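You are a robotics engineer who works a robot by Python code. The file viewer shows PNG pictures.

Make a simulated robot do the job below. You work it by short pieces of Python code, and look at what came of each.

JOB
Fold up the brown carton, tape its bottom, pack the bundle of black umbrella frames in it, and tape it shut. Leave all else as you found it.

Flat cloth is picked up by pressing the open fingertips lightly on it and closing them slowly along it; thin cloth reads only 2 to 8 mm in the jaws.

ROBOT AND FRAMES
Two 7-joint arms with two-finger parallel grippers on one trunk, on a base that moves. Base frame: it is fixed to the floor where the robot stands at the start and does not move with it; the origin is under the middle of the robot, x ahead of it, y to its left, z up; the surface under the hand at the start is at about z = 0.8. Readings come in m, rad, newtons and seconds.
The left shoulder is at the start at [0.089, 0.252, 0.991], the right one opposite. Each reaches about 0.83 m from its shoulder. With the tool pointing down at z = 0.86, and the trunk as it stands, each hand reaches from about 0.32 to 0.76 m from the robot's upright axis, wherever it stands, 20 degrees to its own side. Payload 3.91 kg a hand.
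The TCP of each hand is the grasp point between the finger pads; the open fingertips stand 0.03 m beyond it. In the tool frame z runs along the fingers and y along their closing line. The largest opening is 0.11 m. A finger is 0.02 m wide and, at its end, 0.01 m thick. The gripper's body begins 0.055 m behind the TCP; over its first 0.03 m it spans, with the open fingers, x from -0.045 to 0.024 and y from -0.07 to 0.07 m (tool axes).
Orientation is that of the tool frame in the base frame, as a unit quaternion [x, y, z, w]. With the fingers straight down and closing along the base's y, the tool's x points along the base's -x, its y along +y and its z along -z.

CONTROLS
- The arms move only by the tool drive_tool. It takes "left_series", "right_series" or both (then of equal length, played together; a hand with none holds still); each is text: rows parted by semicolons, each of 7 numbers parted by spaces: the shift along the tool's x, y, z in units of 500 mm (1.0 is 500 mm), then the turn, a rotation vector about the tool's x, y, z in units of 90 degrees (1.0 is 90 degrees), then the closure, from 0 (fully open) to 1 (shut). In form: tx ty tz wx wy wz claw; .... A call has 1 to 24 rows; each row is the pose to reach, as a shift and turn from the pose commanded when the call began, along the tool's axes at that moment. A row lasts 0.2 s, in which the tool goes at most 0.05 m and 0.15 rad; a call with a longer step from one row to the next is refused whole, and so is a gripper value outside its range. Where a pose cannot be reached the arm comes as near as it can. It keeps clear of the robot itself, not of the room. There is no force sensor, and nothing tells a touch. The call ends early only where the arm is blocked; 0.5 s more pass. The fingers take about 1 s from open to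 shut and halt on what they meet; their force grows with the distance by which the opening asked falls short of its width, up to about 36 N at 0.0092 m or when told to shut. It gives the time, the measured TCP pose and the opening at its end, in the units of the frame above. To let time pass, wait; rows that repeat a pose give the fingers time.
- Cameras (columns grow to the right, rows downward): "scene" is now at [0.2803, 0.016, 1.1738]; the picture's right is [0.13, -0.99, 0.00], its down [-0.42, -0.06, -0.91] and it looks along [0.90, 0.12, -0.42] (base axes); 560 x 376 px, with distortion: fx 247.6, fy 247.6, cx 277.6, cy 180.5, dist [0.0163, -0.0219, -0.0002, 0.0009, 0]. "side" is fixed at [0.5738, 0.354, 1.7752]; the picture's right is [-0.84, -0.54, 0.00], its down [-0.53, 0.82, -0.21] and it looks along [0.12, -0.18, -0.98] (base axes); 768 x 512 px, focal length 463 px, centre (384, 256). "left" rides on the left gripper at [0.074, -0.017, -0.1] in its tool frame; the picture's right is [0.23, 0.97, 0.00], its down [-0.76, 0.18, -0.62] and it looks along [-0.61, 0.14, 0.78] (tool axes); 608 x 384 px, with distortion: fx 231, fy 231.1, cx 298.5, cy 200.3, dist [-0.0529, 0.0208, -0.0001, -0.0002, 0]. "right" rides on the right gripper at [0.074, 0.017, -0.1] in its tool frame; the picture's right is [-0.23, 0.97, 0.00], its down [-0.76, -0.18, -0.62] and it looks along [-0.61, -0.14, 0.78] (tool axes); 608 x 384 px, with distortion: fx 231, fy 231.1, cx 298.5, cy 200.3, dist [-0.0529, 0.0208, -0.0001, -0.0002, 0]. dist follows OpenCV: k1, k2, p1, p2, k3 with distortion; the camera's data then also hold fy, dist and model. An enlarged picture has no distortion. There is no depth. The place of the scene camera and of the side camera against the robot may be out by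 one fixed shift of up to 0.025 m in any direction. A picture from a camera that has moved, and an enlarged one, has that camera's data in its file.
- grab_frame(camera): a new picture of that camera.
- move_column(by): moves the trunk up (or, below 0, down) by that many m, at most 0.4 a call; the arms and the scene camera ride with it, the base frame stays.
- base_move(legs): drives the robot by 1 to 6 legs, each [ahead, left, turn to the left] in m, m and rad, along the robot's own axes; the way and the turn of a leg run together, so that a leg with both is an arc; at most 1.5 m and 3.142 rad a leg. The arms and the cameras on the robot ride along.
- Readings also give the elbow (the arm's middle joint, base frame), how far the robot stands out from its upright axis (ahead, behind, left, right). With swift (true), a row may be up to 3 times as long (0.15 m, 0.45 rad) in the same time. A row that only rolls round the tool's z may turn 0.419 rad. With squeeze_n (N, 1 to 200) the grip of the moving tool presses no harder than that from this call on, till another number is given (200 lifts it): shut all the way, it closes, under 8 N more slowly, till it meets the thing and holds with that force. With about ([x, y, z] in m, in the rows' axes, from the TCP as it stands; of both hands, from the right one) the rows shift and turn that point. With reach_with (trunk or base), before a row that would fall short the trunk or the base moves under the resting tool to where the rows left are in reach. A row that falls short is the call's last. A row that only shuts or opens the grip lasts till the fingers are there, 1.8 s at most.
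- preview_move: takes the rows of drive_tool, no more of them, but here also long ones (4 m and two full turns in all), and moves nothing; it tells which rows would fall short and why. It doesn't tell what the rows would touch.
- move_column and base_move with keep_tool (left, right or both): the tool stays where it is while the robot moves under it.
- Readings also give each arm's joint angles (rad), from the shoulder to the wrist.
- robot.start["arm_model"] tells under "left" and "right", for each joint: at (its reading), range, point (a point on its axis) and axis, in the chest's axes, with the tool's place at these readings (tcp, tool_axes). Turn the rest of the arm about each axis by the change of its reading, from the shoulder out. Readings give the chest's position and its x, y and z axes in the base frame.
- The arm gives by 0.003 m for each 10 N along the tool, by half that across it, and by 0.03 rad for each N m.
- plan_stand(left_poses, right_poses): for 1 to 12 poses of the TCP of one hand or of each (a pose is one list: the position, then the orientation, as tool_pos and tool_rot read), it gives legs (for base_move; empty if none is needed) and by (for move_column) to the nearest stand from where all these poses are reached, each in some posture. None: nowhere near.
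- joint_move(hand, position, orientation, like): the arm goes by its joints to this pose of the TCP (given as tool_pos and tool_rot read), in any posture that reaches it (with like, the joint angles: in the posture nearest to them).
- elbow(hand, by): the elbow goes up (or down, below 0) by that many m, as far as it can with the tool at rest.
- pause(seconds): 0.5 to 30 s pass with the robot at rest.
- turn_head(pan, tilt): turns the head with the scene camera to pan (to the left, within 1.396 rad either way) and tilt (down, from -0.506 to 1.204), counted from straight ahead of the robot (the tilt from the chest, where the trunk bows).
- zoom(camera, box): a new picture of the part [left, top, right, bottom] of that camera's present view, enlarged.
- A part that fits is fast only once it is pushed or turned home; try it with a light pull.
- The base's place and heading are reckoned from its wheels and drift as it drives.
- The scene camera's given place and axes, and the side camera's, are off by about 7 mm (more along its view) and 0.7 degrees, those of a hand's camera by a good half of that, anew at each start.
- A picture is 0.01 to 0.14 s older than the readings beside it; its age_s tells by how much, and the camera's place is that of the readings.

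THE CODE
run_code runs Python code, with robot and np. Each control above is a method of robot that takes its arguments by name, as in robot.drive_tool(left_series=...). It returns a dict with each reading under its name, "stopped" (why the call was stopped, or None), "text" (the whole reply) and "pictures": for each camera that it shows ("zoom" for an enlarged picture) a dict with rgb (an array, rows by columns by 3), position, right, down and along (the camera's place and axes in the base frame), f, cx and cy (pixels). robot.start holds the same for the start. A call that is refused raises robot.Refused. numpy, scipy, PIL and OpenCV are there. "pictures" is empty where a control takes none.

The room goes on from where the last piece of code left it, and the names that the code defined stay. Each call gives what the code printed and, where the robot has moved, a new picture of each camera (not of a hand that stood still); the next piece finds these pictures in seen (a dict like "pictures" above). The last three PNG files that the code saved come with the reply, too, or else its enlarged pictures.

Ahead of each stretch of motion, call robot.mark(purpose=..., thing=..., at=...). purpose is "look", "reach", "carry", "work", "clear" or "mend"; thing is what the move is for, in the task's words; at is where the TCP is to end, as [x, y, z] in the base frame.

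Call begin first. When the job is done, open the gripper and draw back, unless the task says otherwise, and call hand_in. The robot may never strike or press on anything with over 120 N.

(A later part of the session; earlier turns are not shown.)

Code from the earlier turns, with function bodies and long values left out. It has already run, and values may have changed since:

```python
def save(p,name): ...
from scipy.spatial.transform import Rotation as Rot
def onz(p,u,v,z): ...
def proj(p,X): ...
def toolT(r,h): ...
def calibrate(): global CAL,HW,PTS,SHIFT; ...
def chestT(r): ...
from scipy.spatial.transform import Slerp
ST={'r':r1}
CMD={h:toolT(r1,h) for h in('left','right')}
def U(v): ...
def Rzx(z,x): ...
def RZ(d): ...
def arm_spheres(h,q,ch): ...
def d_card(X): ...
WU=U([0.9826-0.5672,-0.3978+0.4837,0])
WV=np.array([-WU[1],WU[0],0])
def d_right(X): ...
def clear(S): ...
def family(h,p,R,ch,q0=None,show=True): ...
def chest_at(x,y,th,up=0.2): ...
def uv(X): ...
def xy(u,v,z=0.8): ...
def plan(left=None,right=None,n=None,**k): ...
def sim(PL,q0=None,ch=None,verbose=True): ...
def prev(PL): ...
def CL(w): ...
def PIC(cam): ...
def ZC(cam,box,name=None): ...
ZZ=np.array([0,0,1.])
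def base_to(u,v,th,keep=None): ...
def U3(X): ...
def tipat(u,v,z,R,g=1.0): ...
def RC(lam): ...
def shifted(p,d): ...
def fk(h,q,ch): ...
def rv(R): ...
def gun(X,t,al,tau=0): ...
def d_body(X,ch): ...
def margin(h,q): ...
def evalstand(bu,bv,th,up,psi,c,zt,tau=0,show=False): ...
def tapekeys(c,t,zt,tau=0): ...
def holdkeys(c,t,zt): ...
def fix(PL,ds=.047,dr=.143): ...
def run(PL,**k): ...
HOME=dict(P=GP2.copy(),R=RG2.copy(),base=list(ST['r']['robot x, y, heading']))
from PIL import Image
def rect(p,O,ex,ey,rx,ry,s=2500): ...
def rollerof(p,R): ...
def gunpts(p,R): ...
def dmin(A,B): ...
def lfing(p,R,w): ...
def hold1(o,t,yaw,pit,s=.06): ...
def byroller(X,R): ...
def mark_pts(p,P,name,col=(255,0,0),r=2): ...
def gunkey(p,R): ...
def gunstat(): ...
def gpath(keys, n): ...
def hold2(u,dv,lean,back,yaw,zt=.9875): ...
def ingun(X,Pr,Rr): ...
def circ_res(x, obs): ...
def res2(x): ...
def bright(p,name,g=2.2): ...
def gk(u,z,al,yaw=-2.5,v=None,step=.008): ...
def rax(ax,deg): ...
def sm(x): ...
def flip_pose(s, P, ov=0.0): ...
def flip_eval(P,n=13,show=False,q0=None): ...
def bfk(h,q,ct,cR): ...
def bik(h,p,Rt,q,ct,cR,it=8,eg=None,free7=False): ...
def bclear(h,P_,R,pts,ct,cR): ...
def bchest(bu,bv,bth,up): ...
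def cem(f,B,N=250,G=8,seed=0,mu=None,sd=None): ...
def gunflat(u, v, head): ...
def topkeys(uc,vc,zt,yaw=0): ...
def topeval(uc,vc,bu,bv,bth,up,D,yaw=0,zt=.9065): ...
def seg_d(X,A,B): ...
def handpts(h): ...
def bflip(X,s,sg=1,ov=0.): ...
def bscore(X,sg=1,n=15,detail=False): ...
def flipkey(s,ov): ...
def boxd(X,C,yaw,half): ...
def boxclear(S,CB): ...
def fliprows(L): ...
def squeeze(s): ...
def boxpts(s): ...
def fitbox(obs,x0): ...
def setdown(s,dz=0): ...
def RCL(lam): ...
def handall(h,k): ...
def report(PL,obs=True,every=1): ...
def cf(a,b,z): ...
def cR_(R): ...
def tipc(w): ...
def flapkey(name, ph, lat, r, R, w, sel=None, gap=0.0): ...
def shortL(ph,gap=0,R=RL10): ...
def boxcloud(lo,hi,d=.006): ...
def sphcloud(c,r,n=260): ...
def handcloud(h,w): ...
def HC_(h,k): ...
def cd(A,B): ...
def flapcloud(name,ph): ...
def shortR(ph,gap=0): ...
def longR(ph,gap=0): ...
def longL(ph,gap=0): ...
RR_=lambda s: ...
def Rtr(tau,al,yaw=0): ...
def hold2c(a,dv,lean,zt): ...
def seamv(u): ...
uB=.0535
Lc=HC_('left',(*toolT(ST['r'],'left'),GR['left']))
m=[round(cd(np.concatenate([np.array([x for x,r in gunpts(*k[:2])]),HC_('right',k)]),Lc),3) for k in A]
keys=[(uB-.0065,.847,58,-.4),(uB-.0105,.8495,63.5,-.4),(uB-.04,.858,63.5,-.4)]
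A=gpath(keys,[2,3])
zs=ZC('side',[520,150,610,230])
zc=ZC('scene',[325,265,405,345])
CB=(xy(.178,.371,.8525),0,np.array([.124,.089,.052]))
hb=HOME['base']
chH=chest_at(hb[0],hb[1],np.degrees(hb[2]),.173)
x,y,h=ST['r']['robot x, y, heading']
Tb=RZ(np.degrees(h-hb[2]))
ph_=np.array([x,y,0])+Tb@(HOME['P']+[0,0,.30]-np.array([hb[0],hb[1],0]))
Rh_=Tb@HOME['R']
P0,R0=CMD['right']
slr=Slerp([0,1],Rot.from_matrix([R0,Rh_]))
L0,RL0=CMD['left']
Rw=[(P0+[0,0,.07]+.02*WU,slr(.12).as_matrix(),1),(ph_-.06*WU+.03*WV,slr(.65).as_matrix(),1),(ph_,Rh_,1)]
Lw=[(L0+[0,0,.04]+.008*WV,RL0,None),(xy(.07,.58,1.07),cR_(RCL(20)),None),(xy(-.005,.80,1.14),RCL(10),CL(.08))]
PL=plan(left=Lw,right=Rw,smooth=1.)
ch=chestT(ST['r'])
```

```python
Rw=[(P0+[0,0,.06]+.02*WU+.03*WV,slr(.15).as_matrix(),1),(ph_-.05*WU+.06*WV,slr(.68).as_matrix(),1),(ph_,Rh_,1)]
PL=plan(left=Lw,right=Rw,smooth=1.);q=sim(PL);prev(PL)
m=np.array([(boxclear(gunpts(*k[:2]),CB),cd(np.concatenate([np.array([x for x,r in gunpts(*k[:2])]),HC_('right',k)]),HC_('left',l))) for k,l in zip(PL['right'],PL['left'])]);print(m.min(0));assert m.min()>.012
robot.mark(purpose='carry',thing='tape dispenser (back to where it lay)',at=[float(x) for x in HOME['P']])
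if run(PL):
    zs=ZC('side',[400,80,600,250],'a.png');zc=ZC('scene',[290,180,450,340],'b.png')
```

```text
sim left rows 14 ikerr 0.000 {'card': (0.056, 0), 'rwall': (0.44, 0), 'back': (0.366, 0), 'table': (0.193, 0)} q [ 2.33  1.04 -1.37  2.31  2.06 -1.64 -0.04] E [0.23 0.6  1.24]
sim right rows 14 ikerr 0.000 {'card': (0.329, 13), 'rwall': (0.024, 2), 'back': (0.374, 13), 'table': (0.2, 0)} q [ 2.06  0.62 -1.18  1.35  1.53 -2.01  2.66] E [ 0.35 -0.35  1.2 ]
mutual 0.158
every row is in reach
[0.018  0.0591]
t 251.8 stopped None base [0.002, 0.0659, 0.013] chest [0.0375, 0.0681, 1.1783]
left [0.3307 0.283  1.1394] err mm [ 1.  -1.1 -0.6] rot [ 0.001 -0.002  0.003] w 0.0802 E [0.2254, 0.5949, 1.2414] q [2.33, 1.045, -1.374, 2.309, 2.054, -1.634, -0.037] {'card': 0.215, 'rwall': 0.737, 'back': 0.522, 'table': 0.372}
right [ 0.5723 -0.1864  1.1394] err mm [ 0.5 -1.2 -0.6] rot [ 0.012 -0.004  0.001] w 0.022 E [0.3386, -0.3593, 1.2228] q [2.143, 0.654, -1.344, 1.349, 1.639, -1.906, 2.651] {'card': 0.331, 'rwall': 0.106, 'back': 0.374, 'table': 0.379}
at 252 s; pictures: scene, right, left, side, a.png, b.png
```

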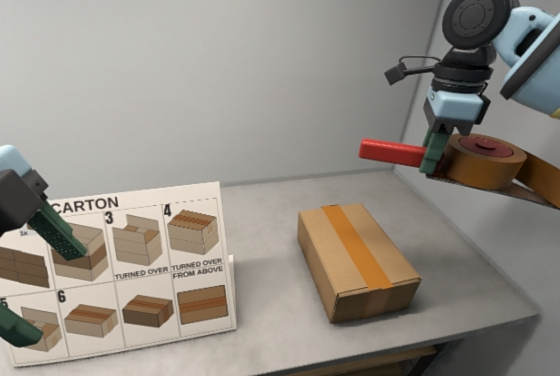

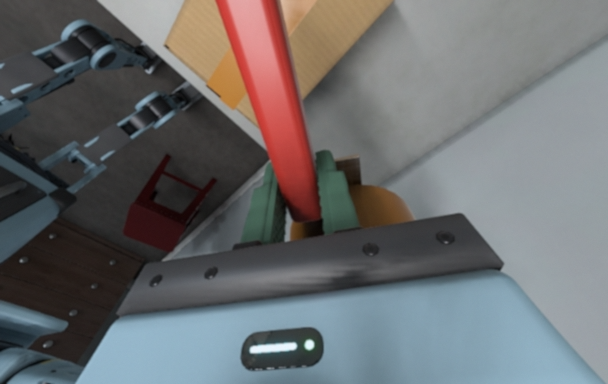

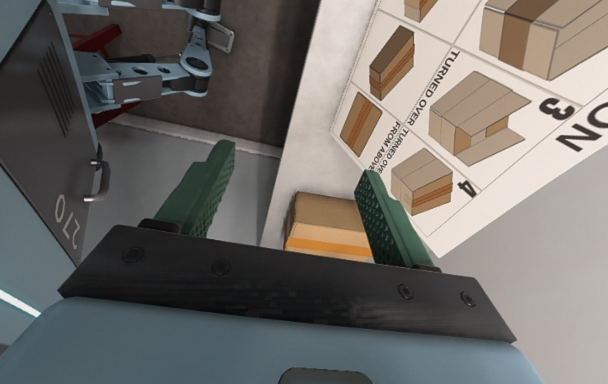

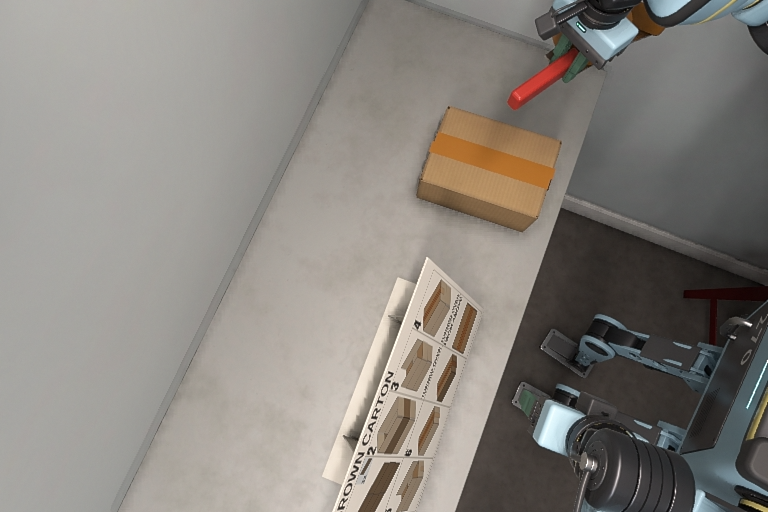

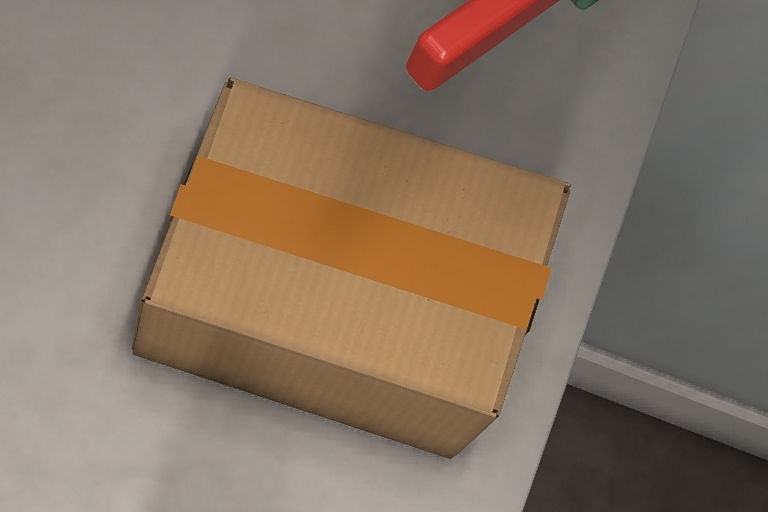

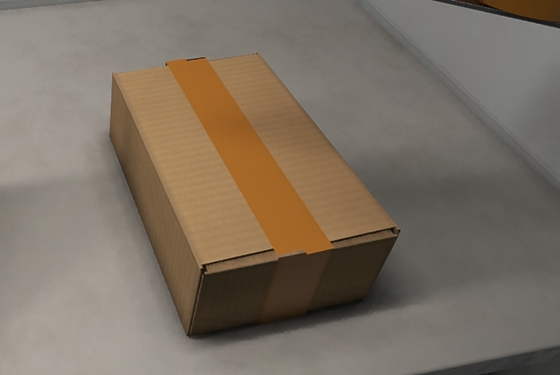

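```python
pR=PIC('right');x,y,h=ST['r']['robot x, y, heading']
W=[xy(.301,.372,z) for z in(.90,.85,.805)]
for th in(15,20,25,30,35,40):
    B=xy(-.212,.678);T=RZ(th-np.degrees(h));p=dict(pR);p['position']=np.array([B[0],B[1],0])+T@(pR['position']-np.array([x,y,0]))
    for k in('right','down','along'):p[k]=T@pR[k]
    print(th,U3(p['position']).round(3),proj(p,W).round(0).tolist())
```

```text
15 [0.41  0.52  1.246] [[289.0, 160.0], [290.0, 147.0], [291.0, 137.0]]
20 [0.421 0.575 1.246] [[288.0, 185.0], [289.0, 171.0], [290.0, 160.0]]
25 [0.428 0.631 1.246] [[285.0, 207.0], [286.0, 192.0], [287.0, 181.0]]
30 [0.43  0.687 1.246] [[280.0, 226.0], [282.0, 211.0], [283.0, 198.0]]
35 [0.426 0.743 1.246] [[274.0, 242.0], [276.0, 226.0], [278.0, 214.0]]
40 [0.418 0.798 1.246] [[267.0, 256.0], [269.0, 240.0], [271.0, 227.0]]
at 252 s; pictures: none, as the robot has not moved
```

```python
ub=uv([hb[0],hb[1],0]);print(ub)
robot.mark(purpose='carry',thing='tape dispenser (back to where it lay)',at=[float(x) for x in HOME['P']])
r=base_to(ub[0]-.004,ub[1],np.degrees(hb[2]))
pC=PIC('scene');pR=PIC('right');pS=PIC('side');Pr,Rr=toolT(ST['r'],'right')
print('cardtr pred',proj(pC,PTS['cardtr']),proj(pR,PTS['cardtr']),proj(pR,PTS['cardbr']),proj(pR,PTS['cbase']))
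ZC('right',[100,60,300,260],'a.png');
```

```text
[-0.2122  0.68  ]
base uv [-0.2121  0.6792]
t 255.0 stopped None base [0.1514, 0.1239, 0.866] chest [0.1712, 0.1522, 1.1779]
left [0.2037 0.5159 1.1395] err mm [0. 0. 0.] rot [0. 0. 0.] w 0.0802 E [-0.0985, 0.6402, 1.2433] q [2.33, 1.042, -1.374, 2.309, 2.053, -1.634, -0.035] {'card': 0.29, 'rwall': 0.851, 'back': 0.61, 'table': 0.396}
right [0.7164 0.3885 1.137 ] err mm [0. 0. 0.] rot [0. 0. 0.] w 0.022 E [0.69, 0.0985, 1.2212] q [2.143, 0.651, -1.346, 1.347, 1.634, -1.915, 2.651] {'card': 0.122, 'rwall': 0.454, 'back': 0.12, 'table': 0.308}
cardtr pred [[559.3405 315.7185]] [[162.849 260.591]] [[150.1196 157.1861]] [[237.0948 161.6832]]
at 255 s; pictures: scene, right, left, side, a.png
```

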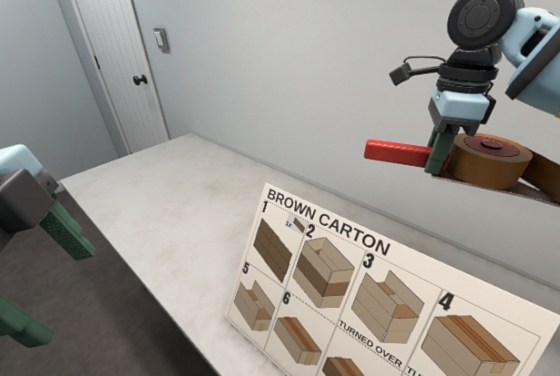

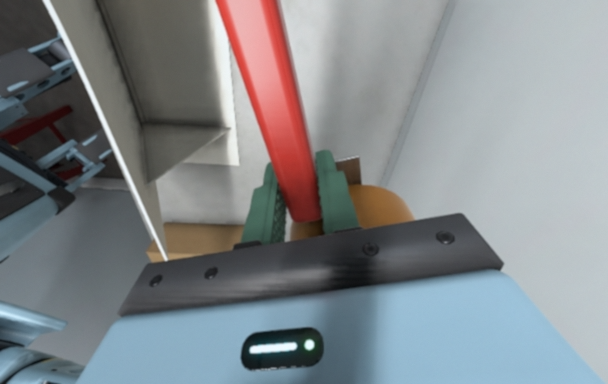

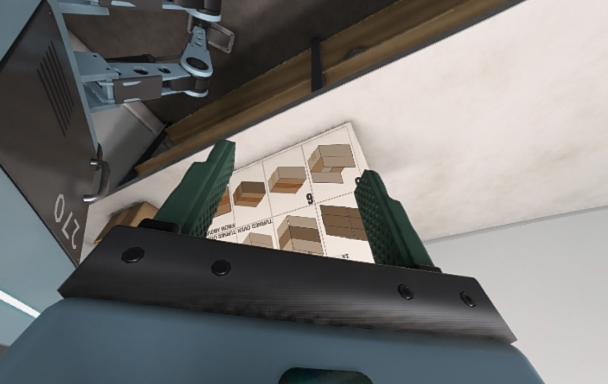

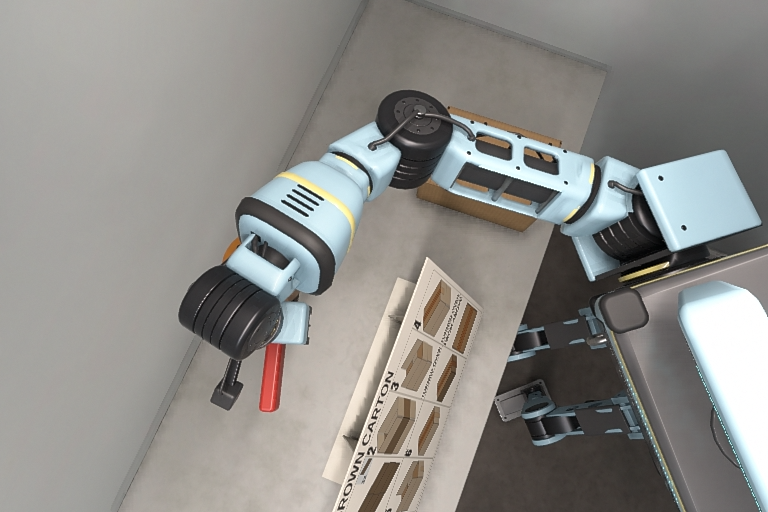

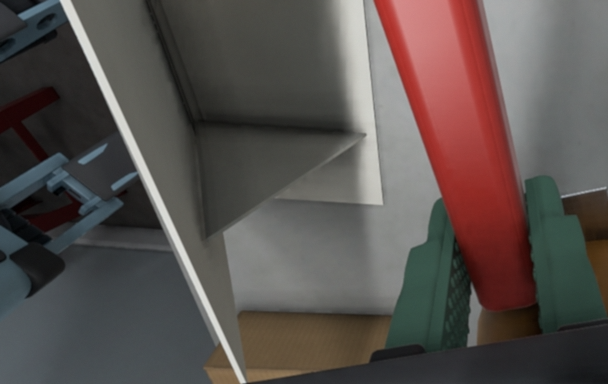

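```python
zr=ZC('right',[100,60,300,260]);d_now=onz(zr,383,204,.8018)-PTS['cbase'];d_now[2]=0;print('drift',d_now.round(4))
assert np.linalg.norm(d_now)<.02
ph=HOME['P']-np.array([.003,.003,0])+d_now;ph[2]=.8402;Rh=HOME['R']
PL=plan(right=[(ph+[0,0,.24],Rh,1),(ph+[0,0,.025],Rh,1,.035),(ph+[0,0,.006],Rh,1,.012),(ph,Rh,1,.006)],smooth=.5);q=sim(PL);prev(PL)
ch=chestT(ST['r']);print('card-gun',min(d_card(x)-r for k in PL['right'] for x,r in gunpts(*k[:2])),'arm-box',boxclear(arm_spheres('right',q['right'],ch),CB),'foot',min(uv(x)[0]-r for x,r in gunpts(ph,Rh))-uv(PTS['cbase']+d_now)[0])
assert clear(arm_spheres('right',q['right'],ch))['card']>.03
robot.mark(purpose='carry',thing='tape dispenser (back to where it lay)',at=[float(x) for x in ph])
run(PL)
```

```text
drift [ 0.006  -0.0072  0.    ]
sim right rows 11 ikerr 0.000 {'card': (0.047, 9), 'rwall': (0.454, 0), 'back': (0.121, 0), 'table': (0.093, 10)} q [ 1.68  0.66 -1.52  1.37  1.36 -1.4   2.63] E [0.69 0.09 1.09]
mutual 0.380
every row is in reach
card-gun 0.11157245468319842 arm-box 0.13831191253632202 foot 0.06500203438951202
t 257.5 stopped None base [0.1514, 0.1239, 0.866] chest [0.1712, 0.1525, 1.1779]
left [0.2037 0.5161 1.1395] err mm [0.  0.2 0. ] rot [0. 0. 0.] w 0.0802 E [-0.0985, 0.6402, 1.2433] q [2.33, 1.042, -1.374, 2.309, 2.053, -1.634, -0.035] {'card': 0.29, 'rwall': 0.851, 'back': 0.609, 'table': 0.396}
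right [0.7114 0.3931 0.8399] err mm [ 0.7  0.1 -0.3] rot [ 0.001  0.002 -0.001] w 0.022 E [0.6892, 0.0919, 1.0934] q [1.698, 0.661, -1.545, 1.374, 1.381, -1.384, 2.628] {'card': 0.047, 'rwall': 0.454, 'back': 0.124, 'table': 0.093}
at 258 s; pictures: scene, right, side, 546_zoom.png
```

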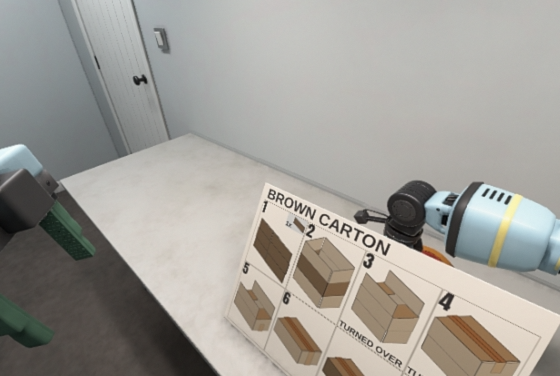

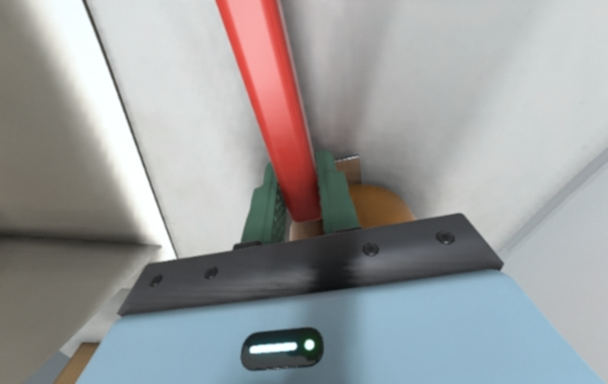

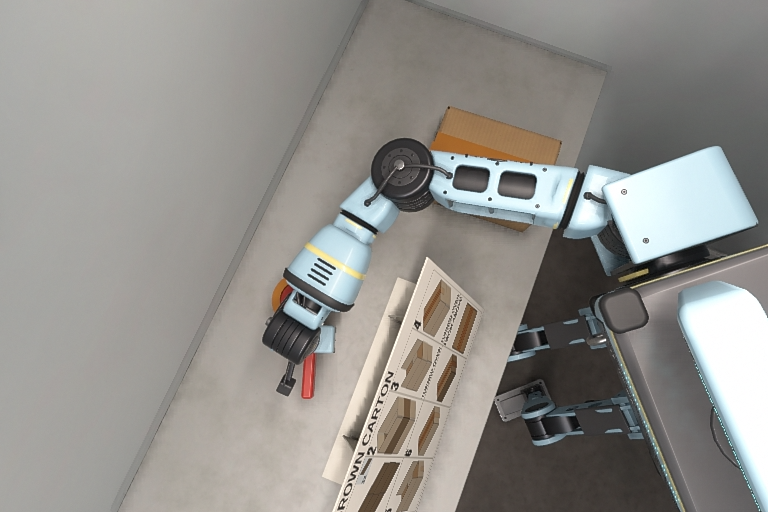

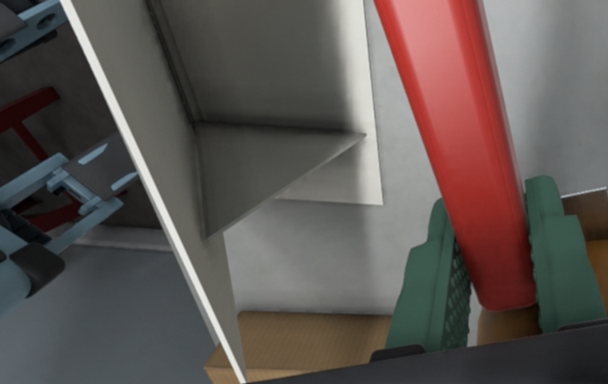

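```python
Rw_=Rzx(U(-ZZ-.12*WV),RZ(-5)@WV);pv=xy(.45,.60,1.10)
pR=PIC('right');Pr,Rr=toolT(ST['r'],'right');T=Rw_@Rr.T;p=dict(pR);p['position']=pv+T@(pR['position']-Pr)
for k in('right','down','along'):p[k]=T@pR[k]
print(proj(p,[xy(.304,.364,z) for z in(.90,.85,.805)]).round(0))
G6=CL(.06)
A=[(ph,Rh,G6)]+plan(right=[(ph+[0,0,.075],Rh,G6,.03),(ph+[0,0,.17]-.05*WV+.02*WU,Rh,0.),(pv,Rw_,0.)],start=(ph,Rh,G6),smooth=.8)['right']
PL={'right':A};q=sim(PL);prev(PL);ch=chestT(ST['r']);print('box',boxclear(arm_spheres('right',q['right'],ch),CB))
```

```text
[[263. 224.]
 [265. 206.]
 [266. 192.]]
sim right rows 12 ikerr 0.000 {'card': (0.047, 0), 'rwall': (0.316, 11), 'back': (0.068, 11), 'table': (0.093, 0)} q [ 2.12  1.17 -1.41  1.58  1.57 -1.97  2.72] E [ 0.7  -0.07  1.2 ]
mutual 0.380
every row is in reach
box 0.21056662195785675
at 258 s; pictures: scene, side
```

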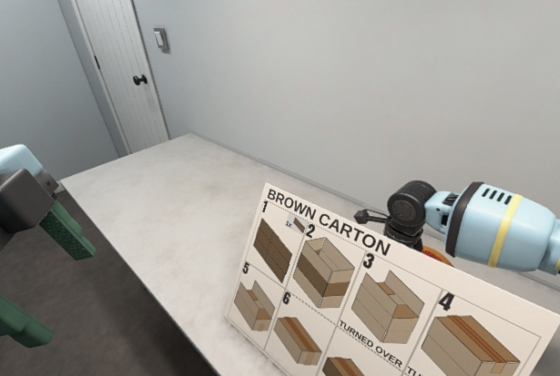

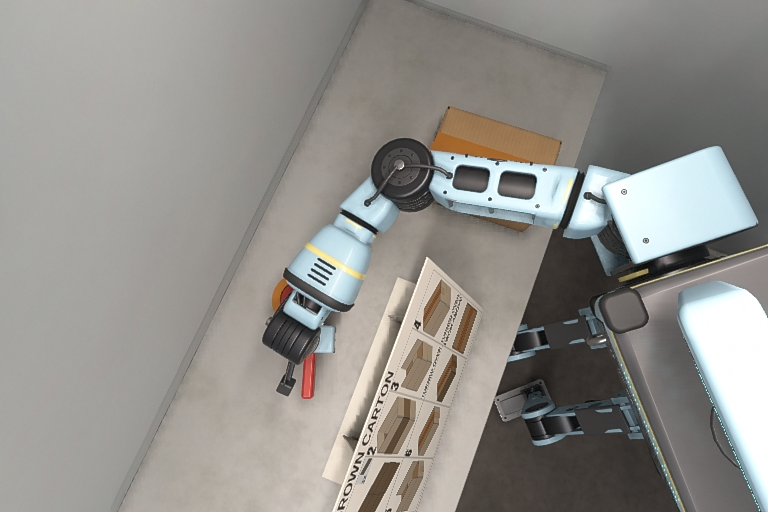

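```python
robot.mark(purpose='clear',thing='tape dispenser',at=[float(x) for x in pv])
run(PL);zr=ZC('right',[215,165,315,245]);save(zr,'a.png');bright(zr,'b.png',2.2);ZC('side',[240,200,500,430],'c.png');
```

```text
t 261.0 stopped None base [0.1514, 0.1239, 0.866] chest [0.1713, 0.1518, 1.1815]
left [0.2033 0.5164 1.1393] err mm [-0.4  0.5 -0.2] rot [-0.001 -0.002  0.   ] w 0.0802 E [-0.1011, 0.6441, 1.2444] q [2.318, 1.044, -1.382, 2.311, 2.044, -1.627, -0.038] {'card': 0.289, 'rwall': 0.85, 'back': 0.609, 'table': 0.396}
right [0.8141 0.1789 1.1022] err mm [-1.7 -1.5  2.2] rot [ 0.002  0.    -0.003] w 0.1098 E [0.6998, -0.0717, 1.1995] q [2.091, 1.178, -1.377, 1.588, 1.564, -1.976, 2.726] {'card': 0.183, 'rwall': 0.314, 'back': 0.07, 'table': 0.312}
at 261 s; pictures: scene, right, side, a.png, b.png, c.png
```

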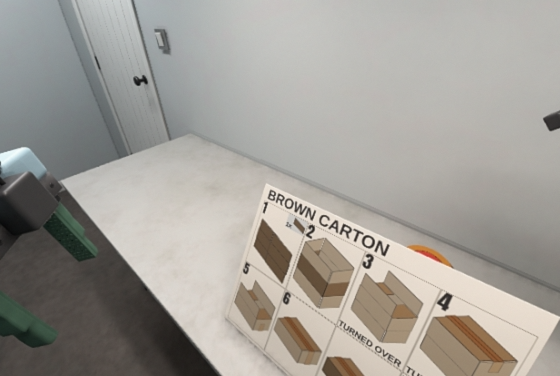

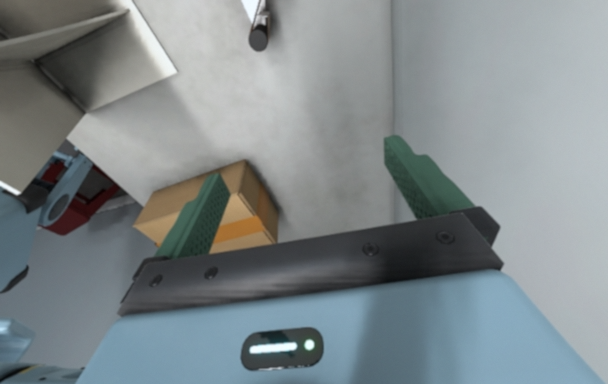

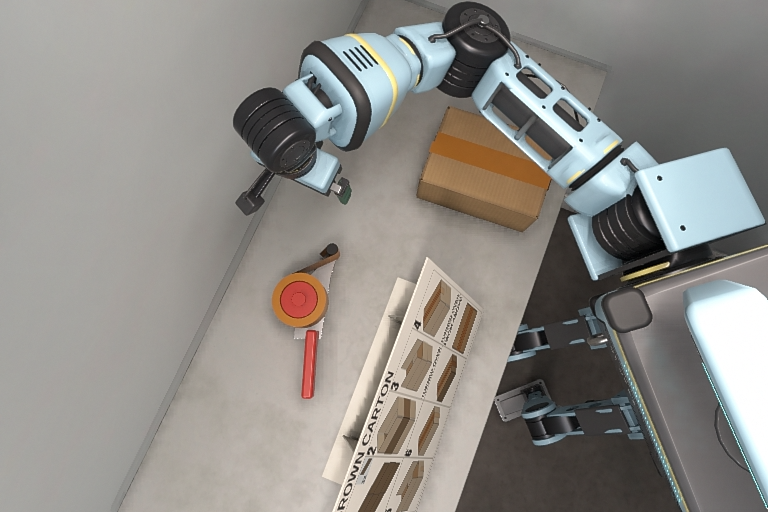

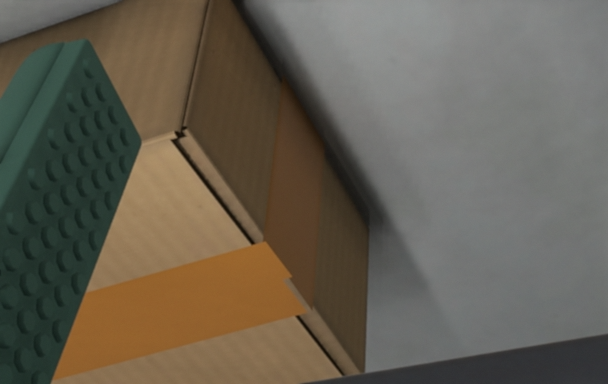

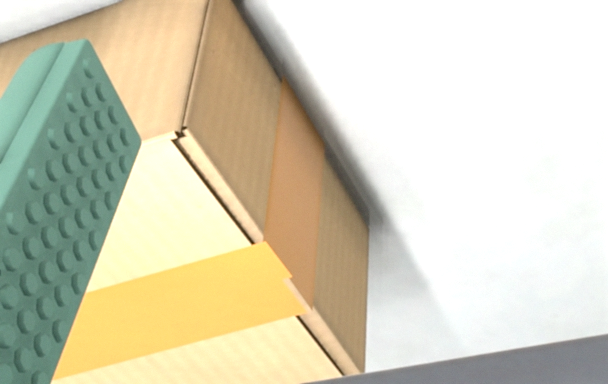

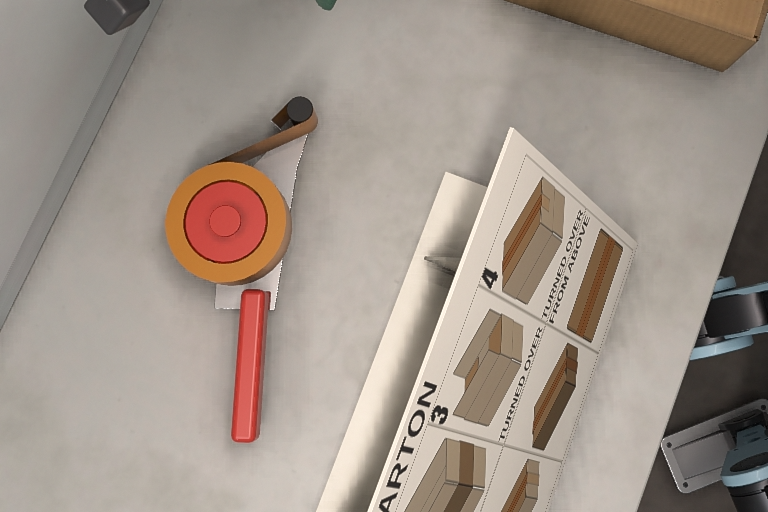

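```python
s0=np.asarray(robot.start['pictures']['side']['rgb']).astype(np.uint8);s1=np.asarray(PIC('side')['rgb']).astype(np.uint8)
Image.fromarray(np.concatenate([s0[150:512,200:580],s1[150:512,200:580]],1)).resize((1140,543)).save('a.png')
```

```text
at 261 s; pictures: a.png
```

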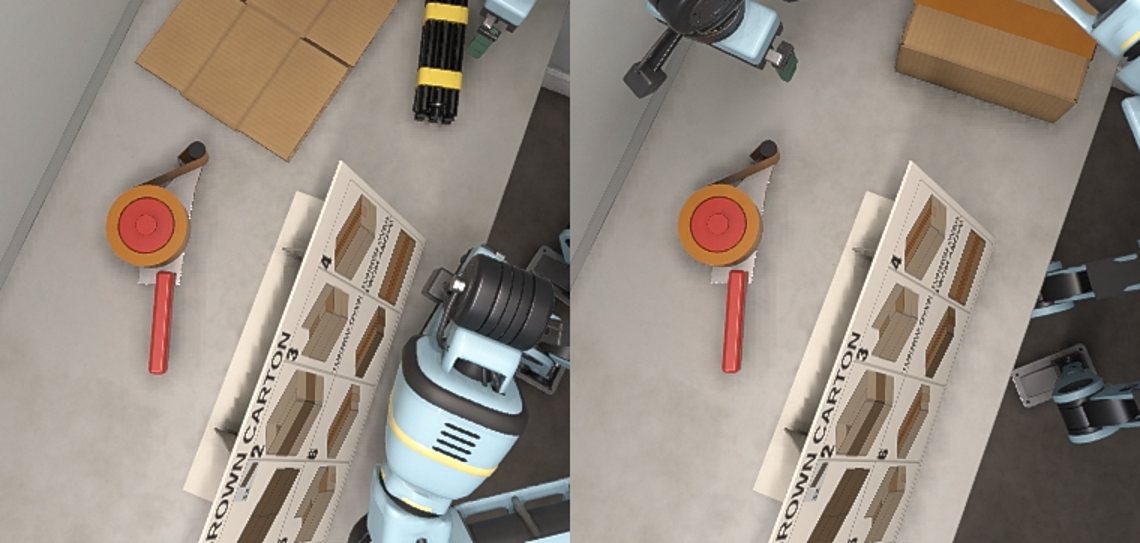

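Request:
hand_in()

```text
Handed in.
```

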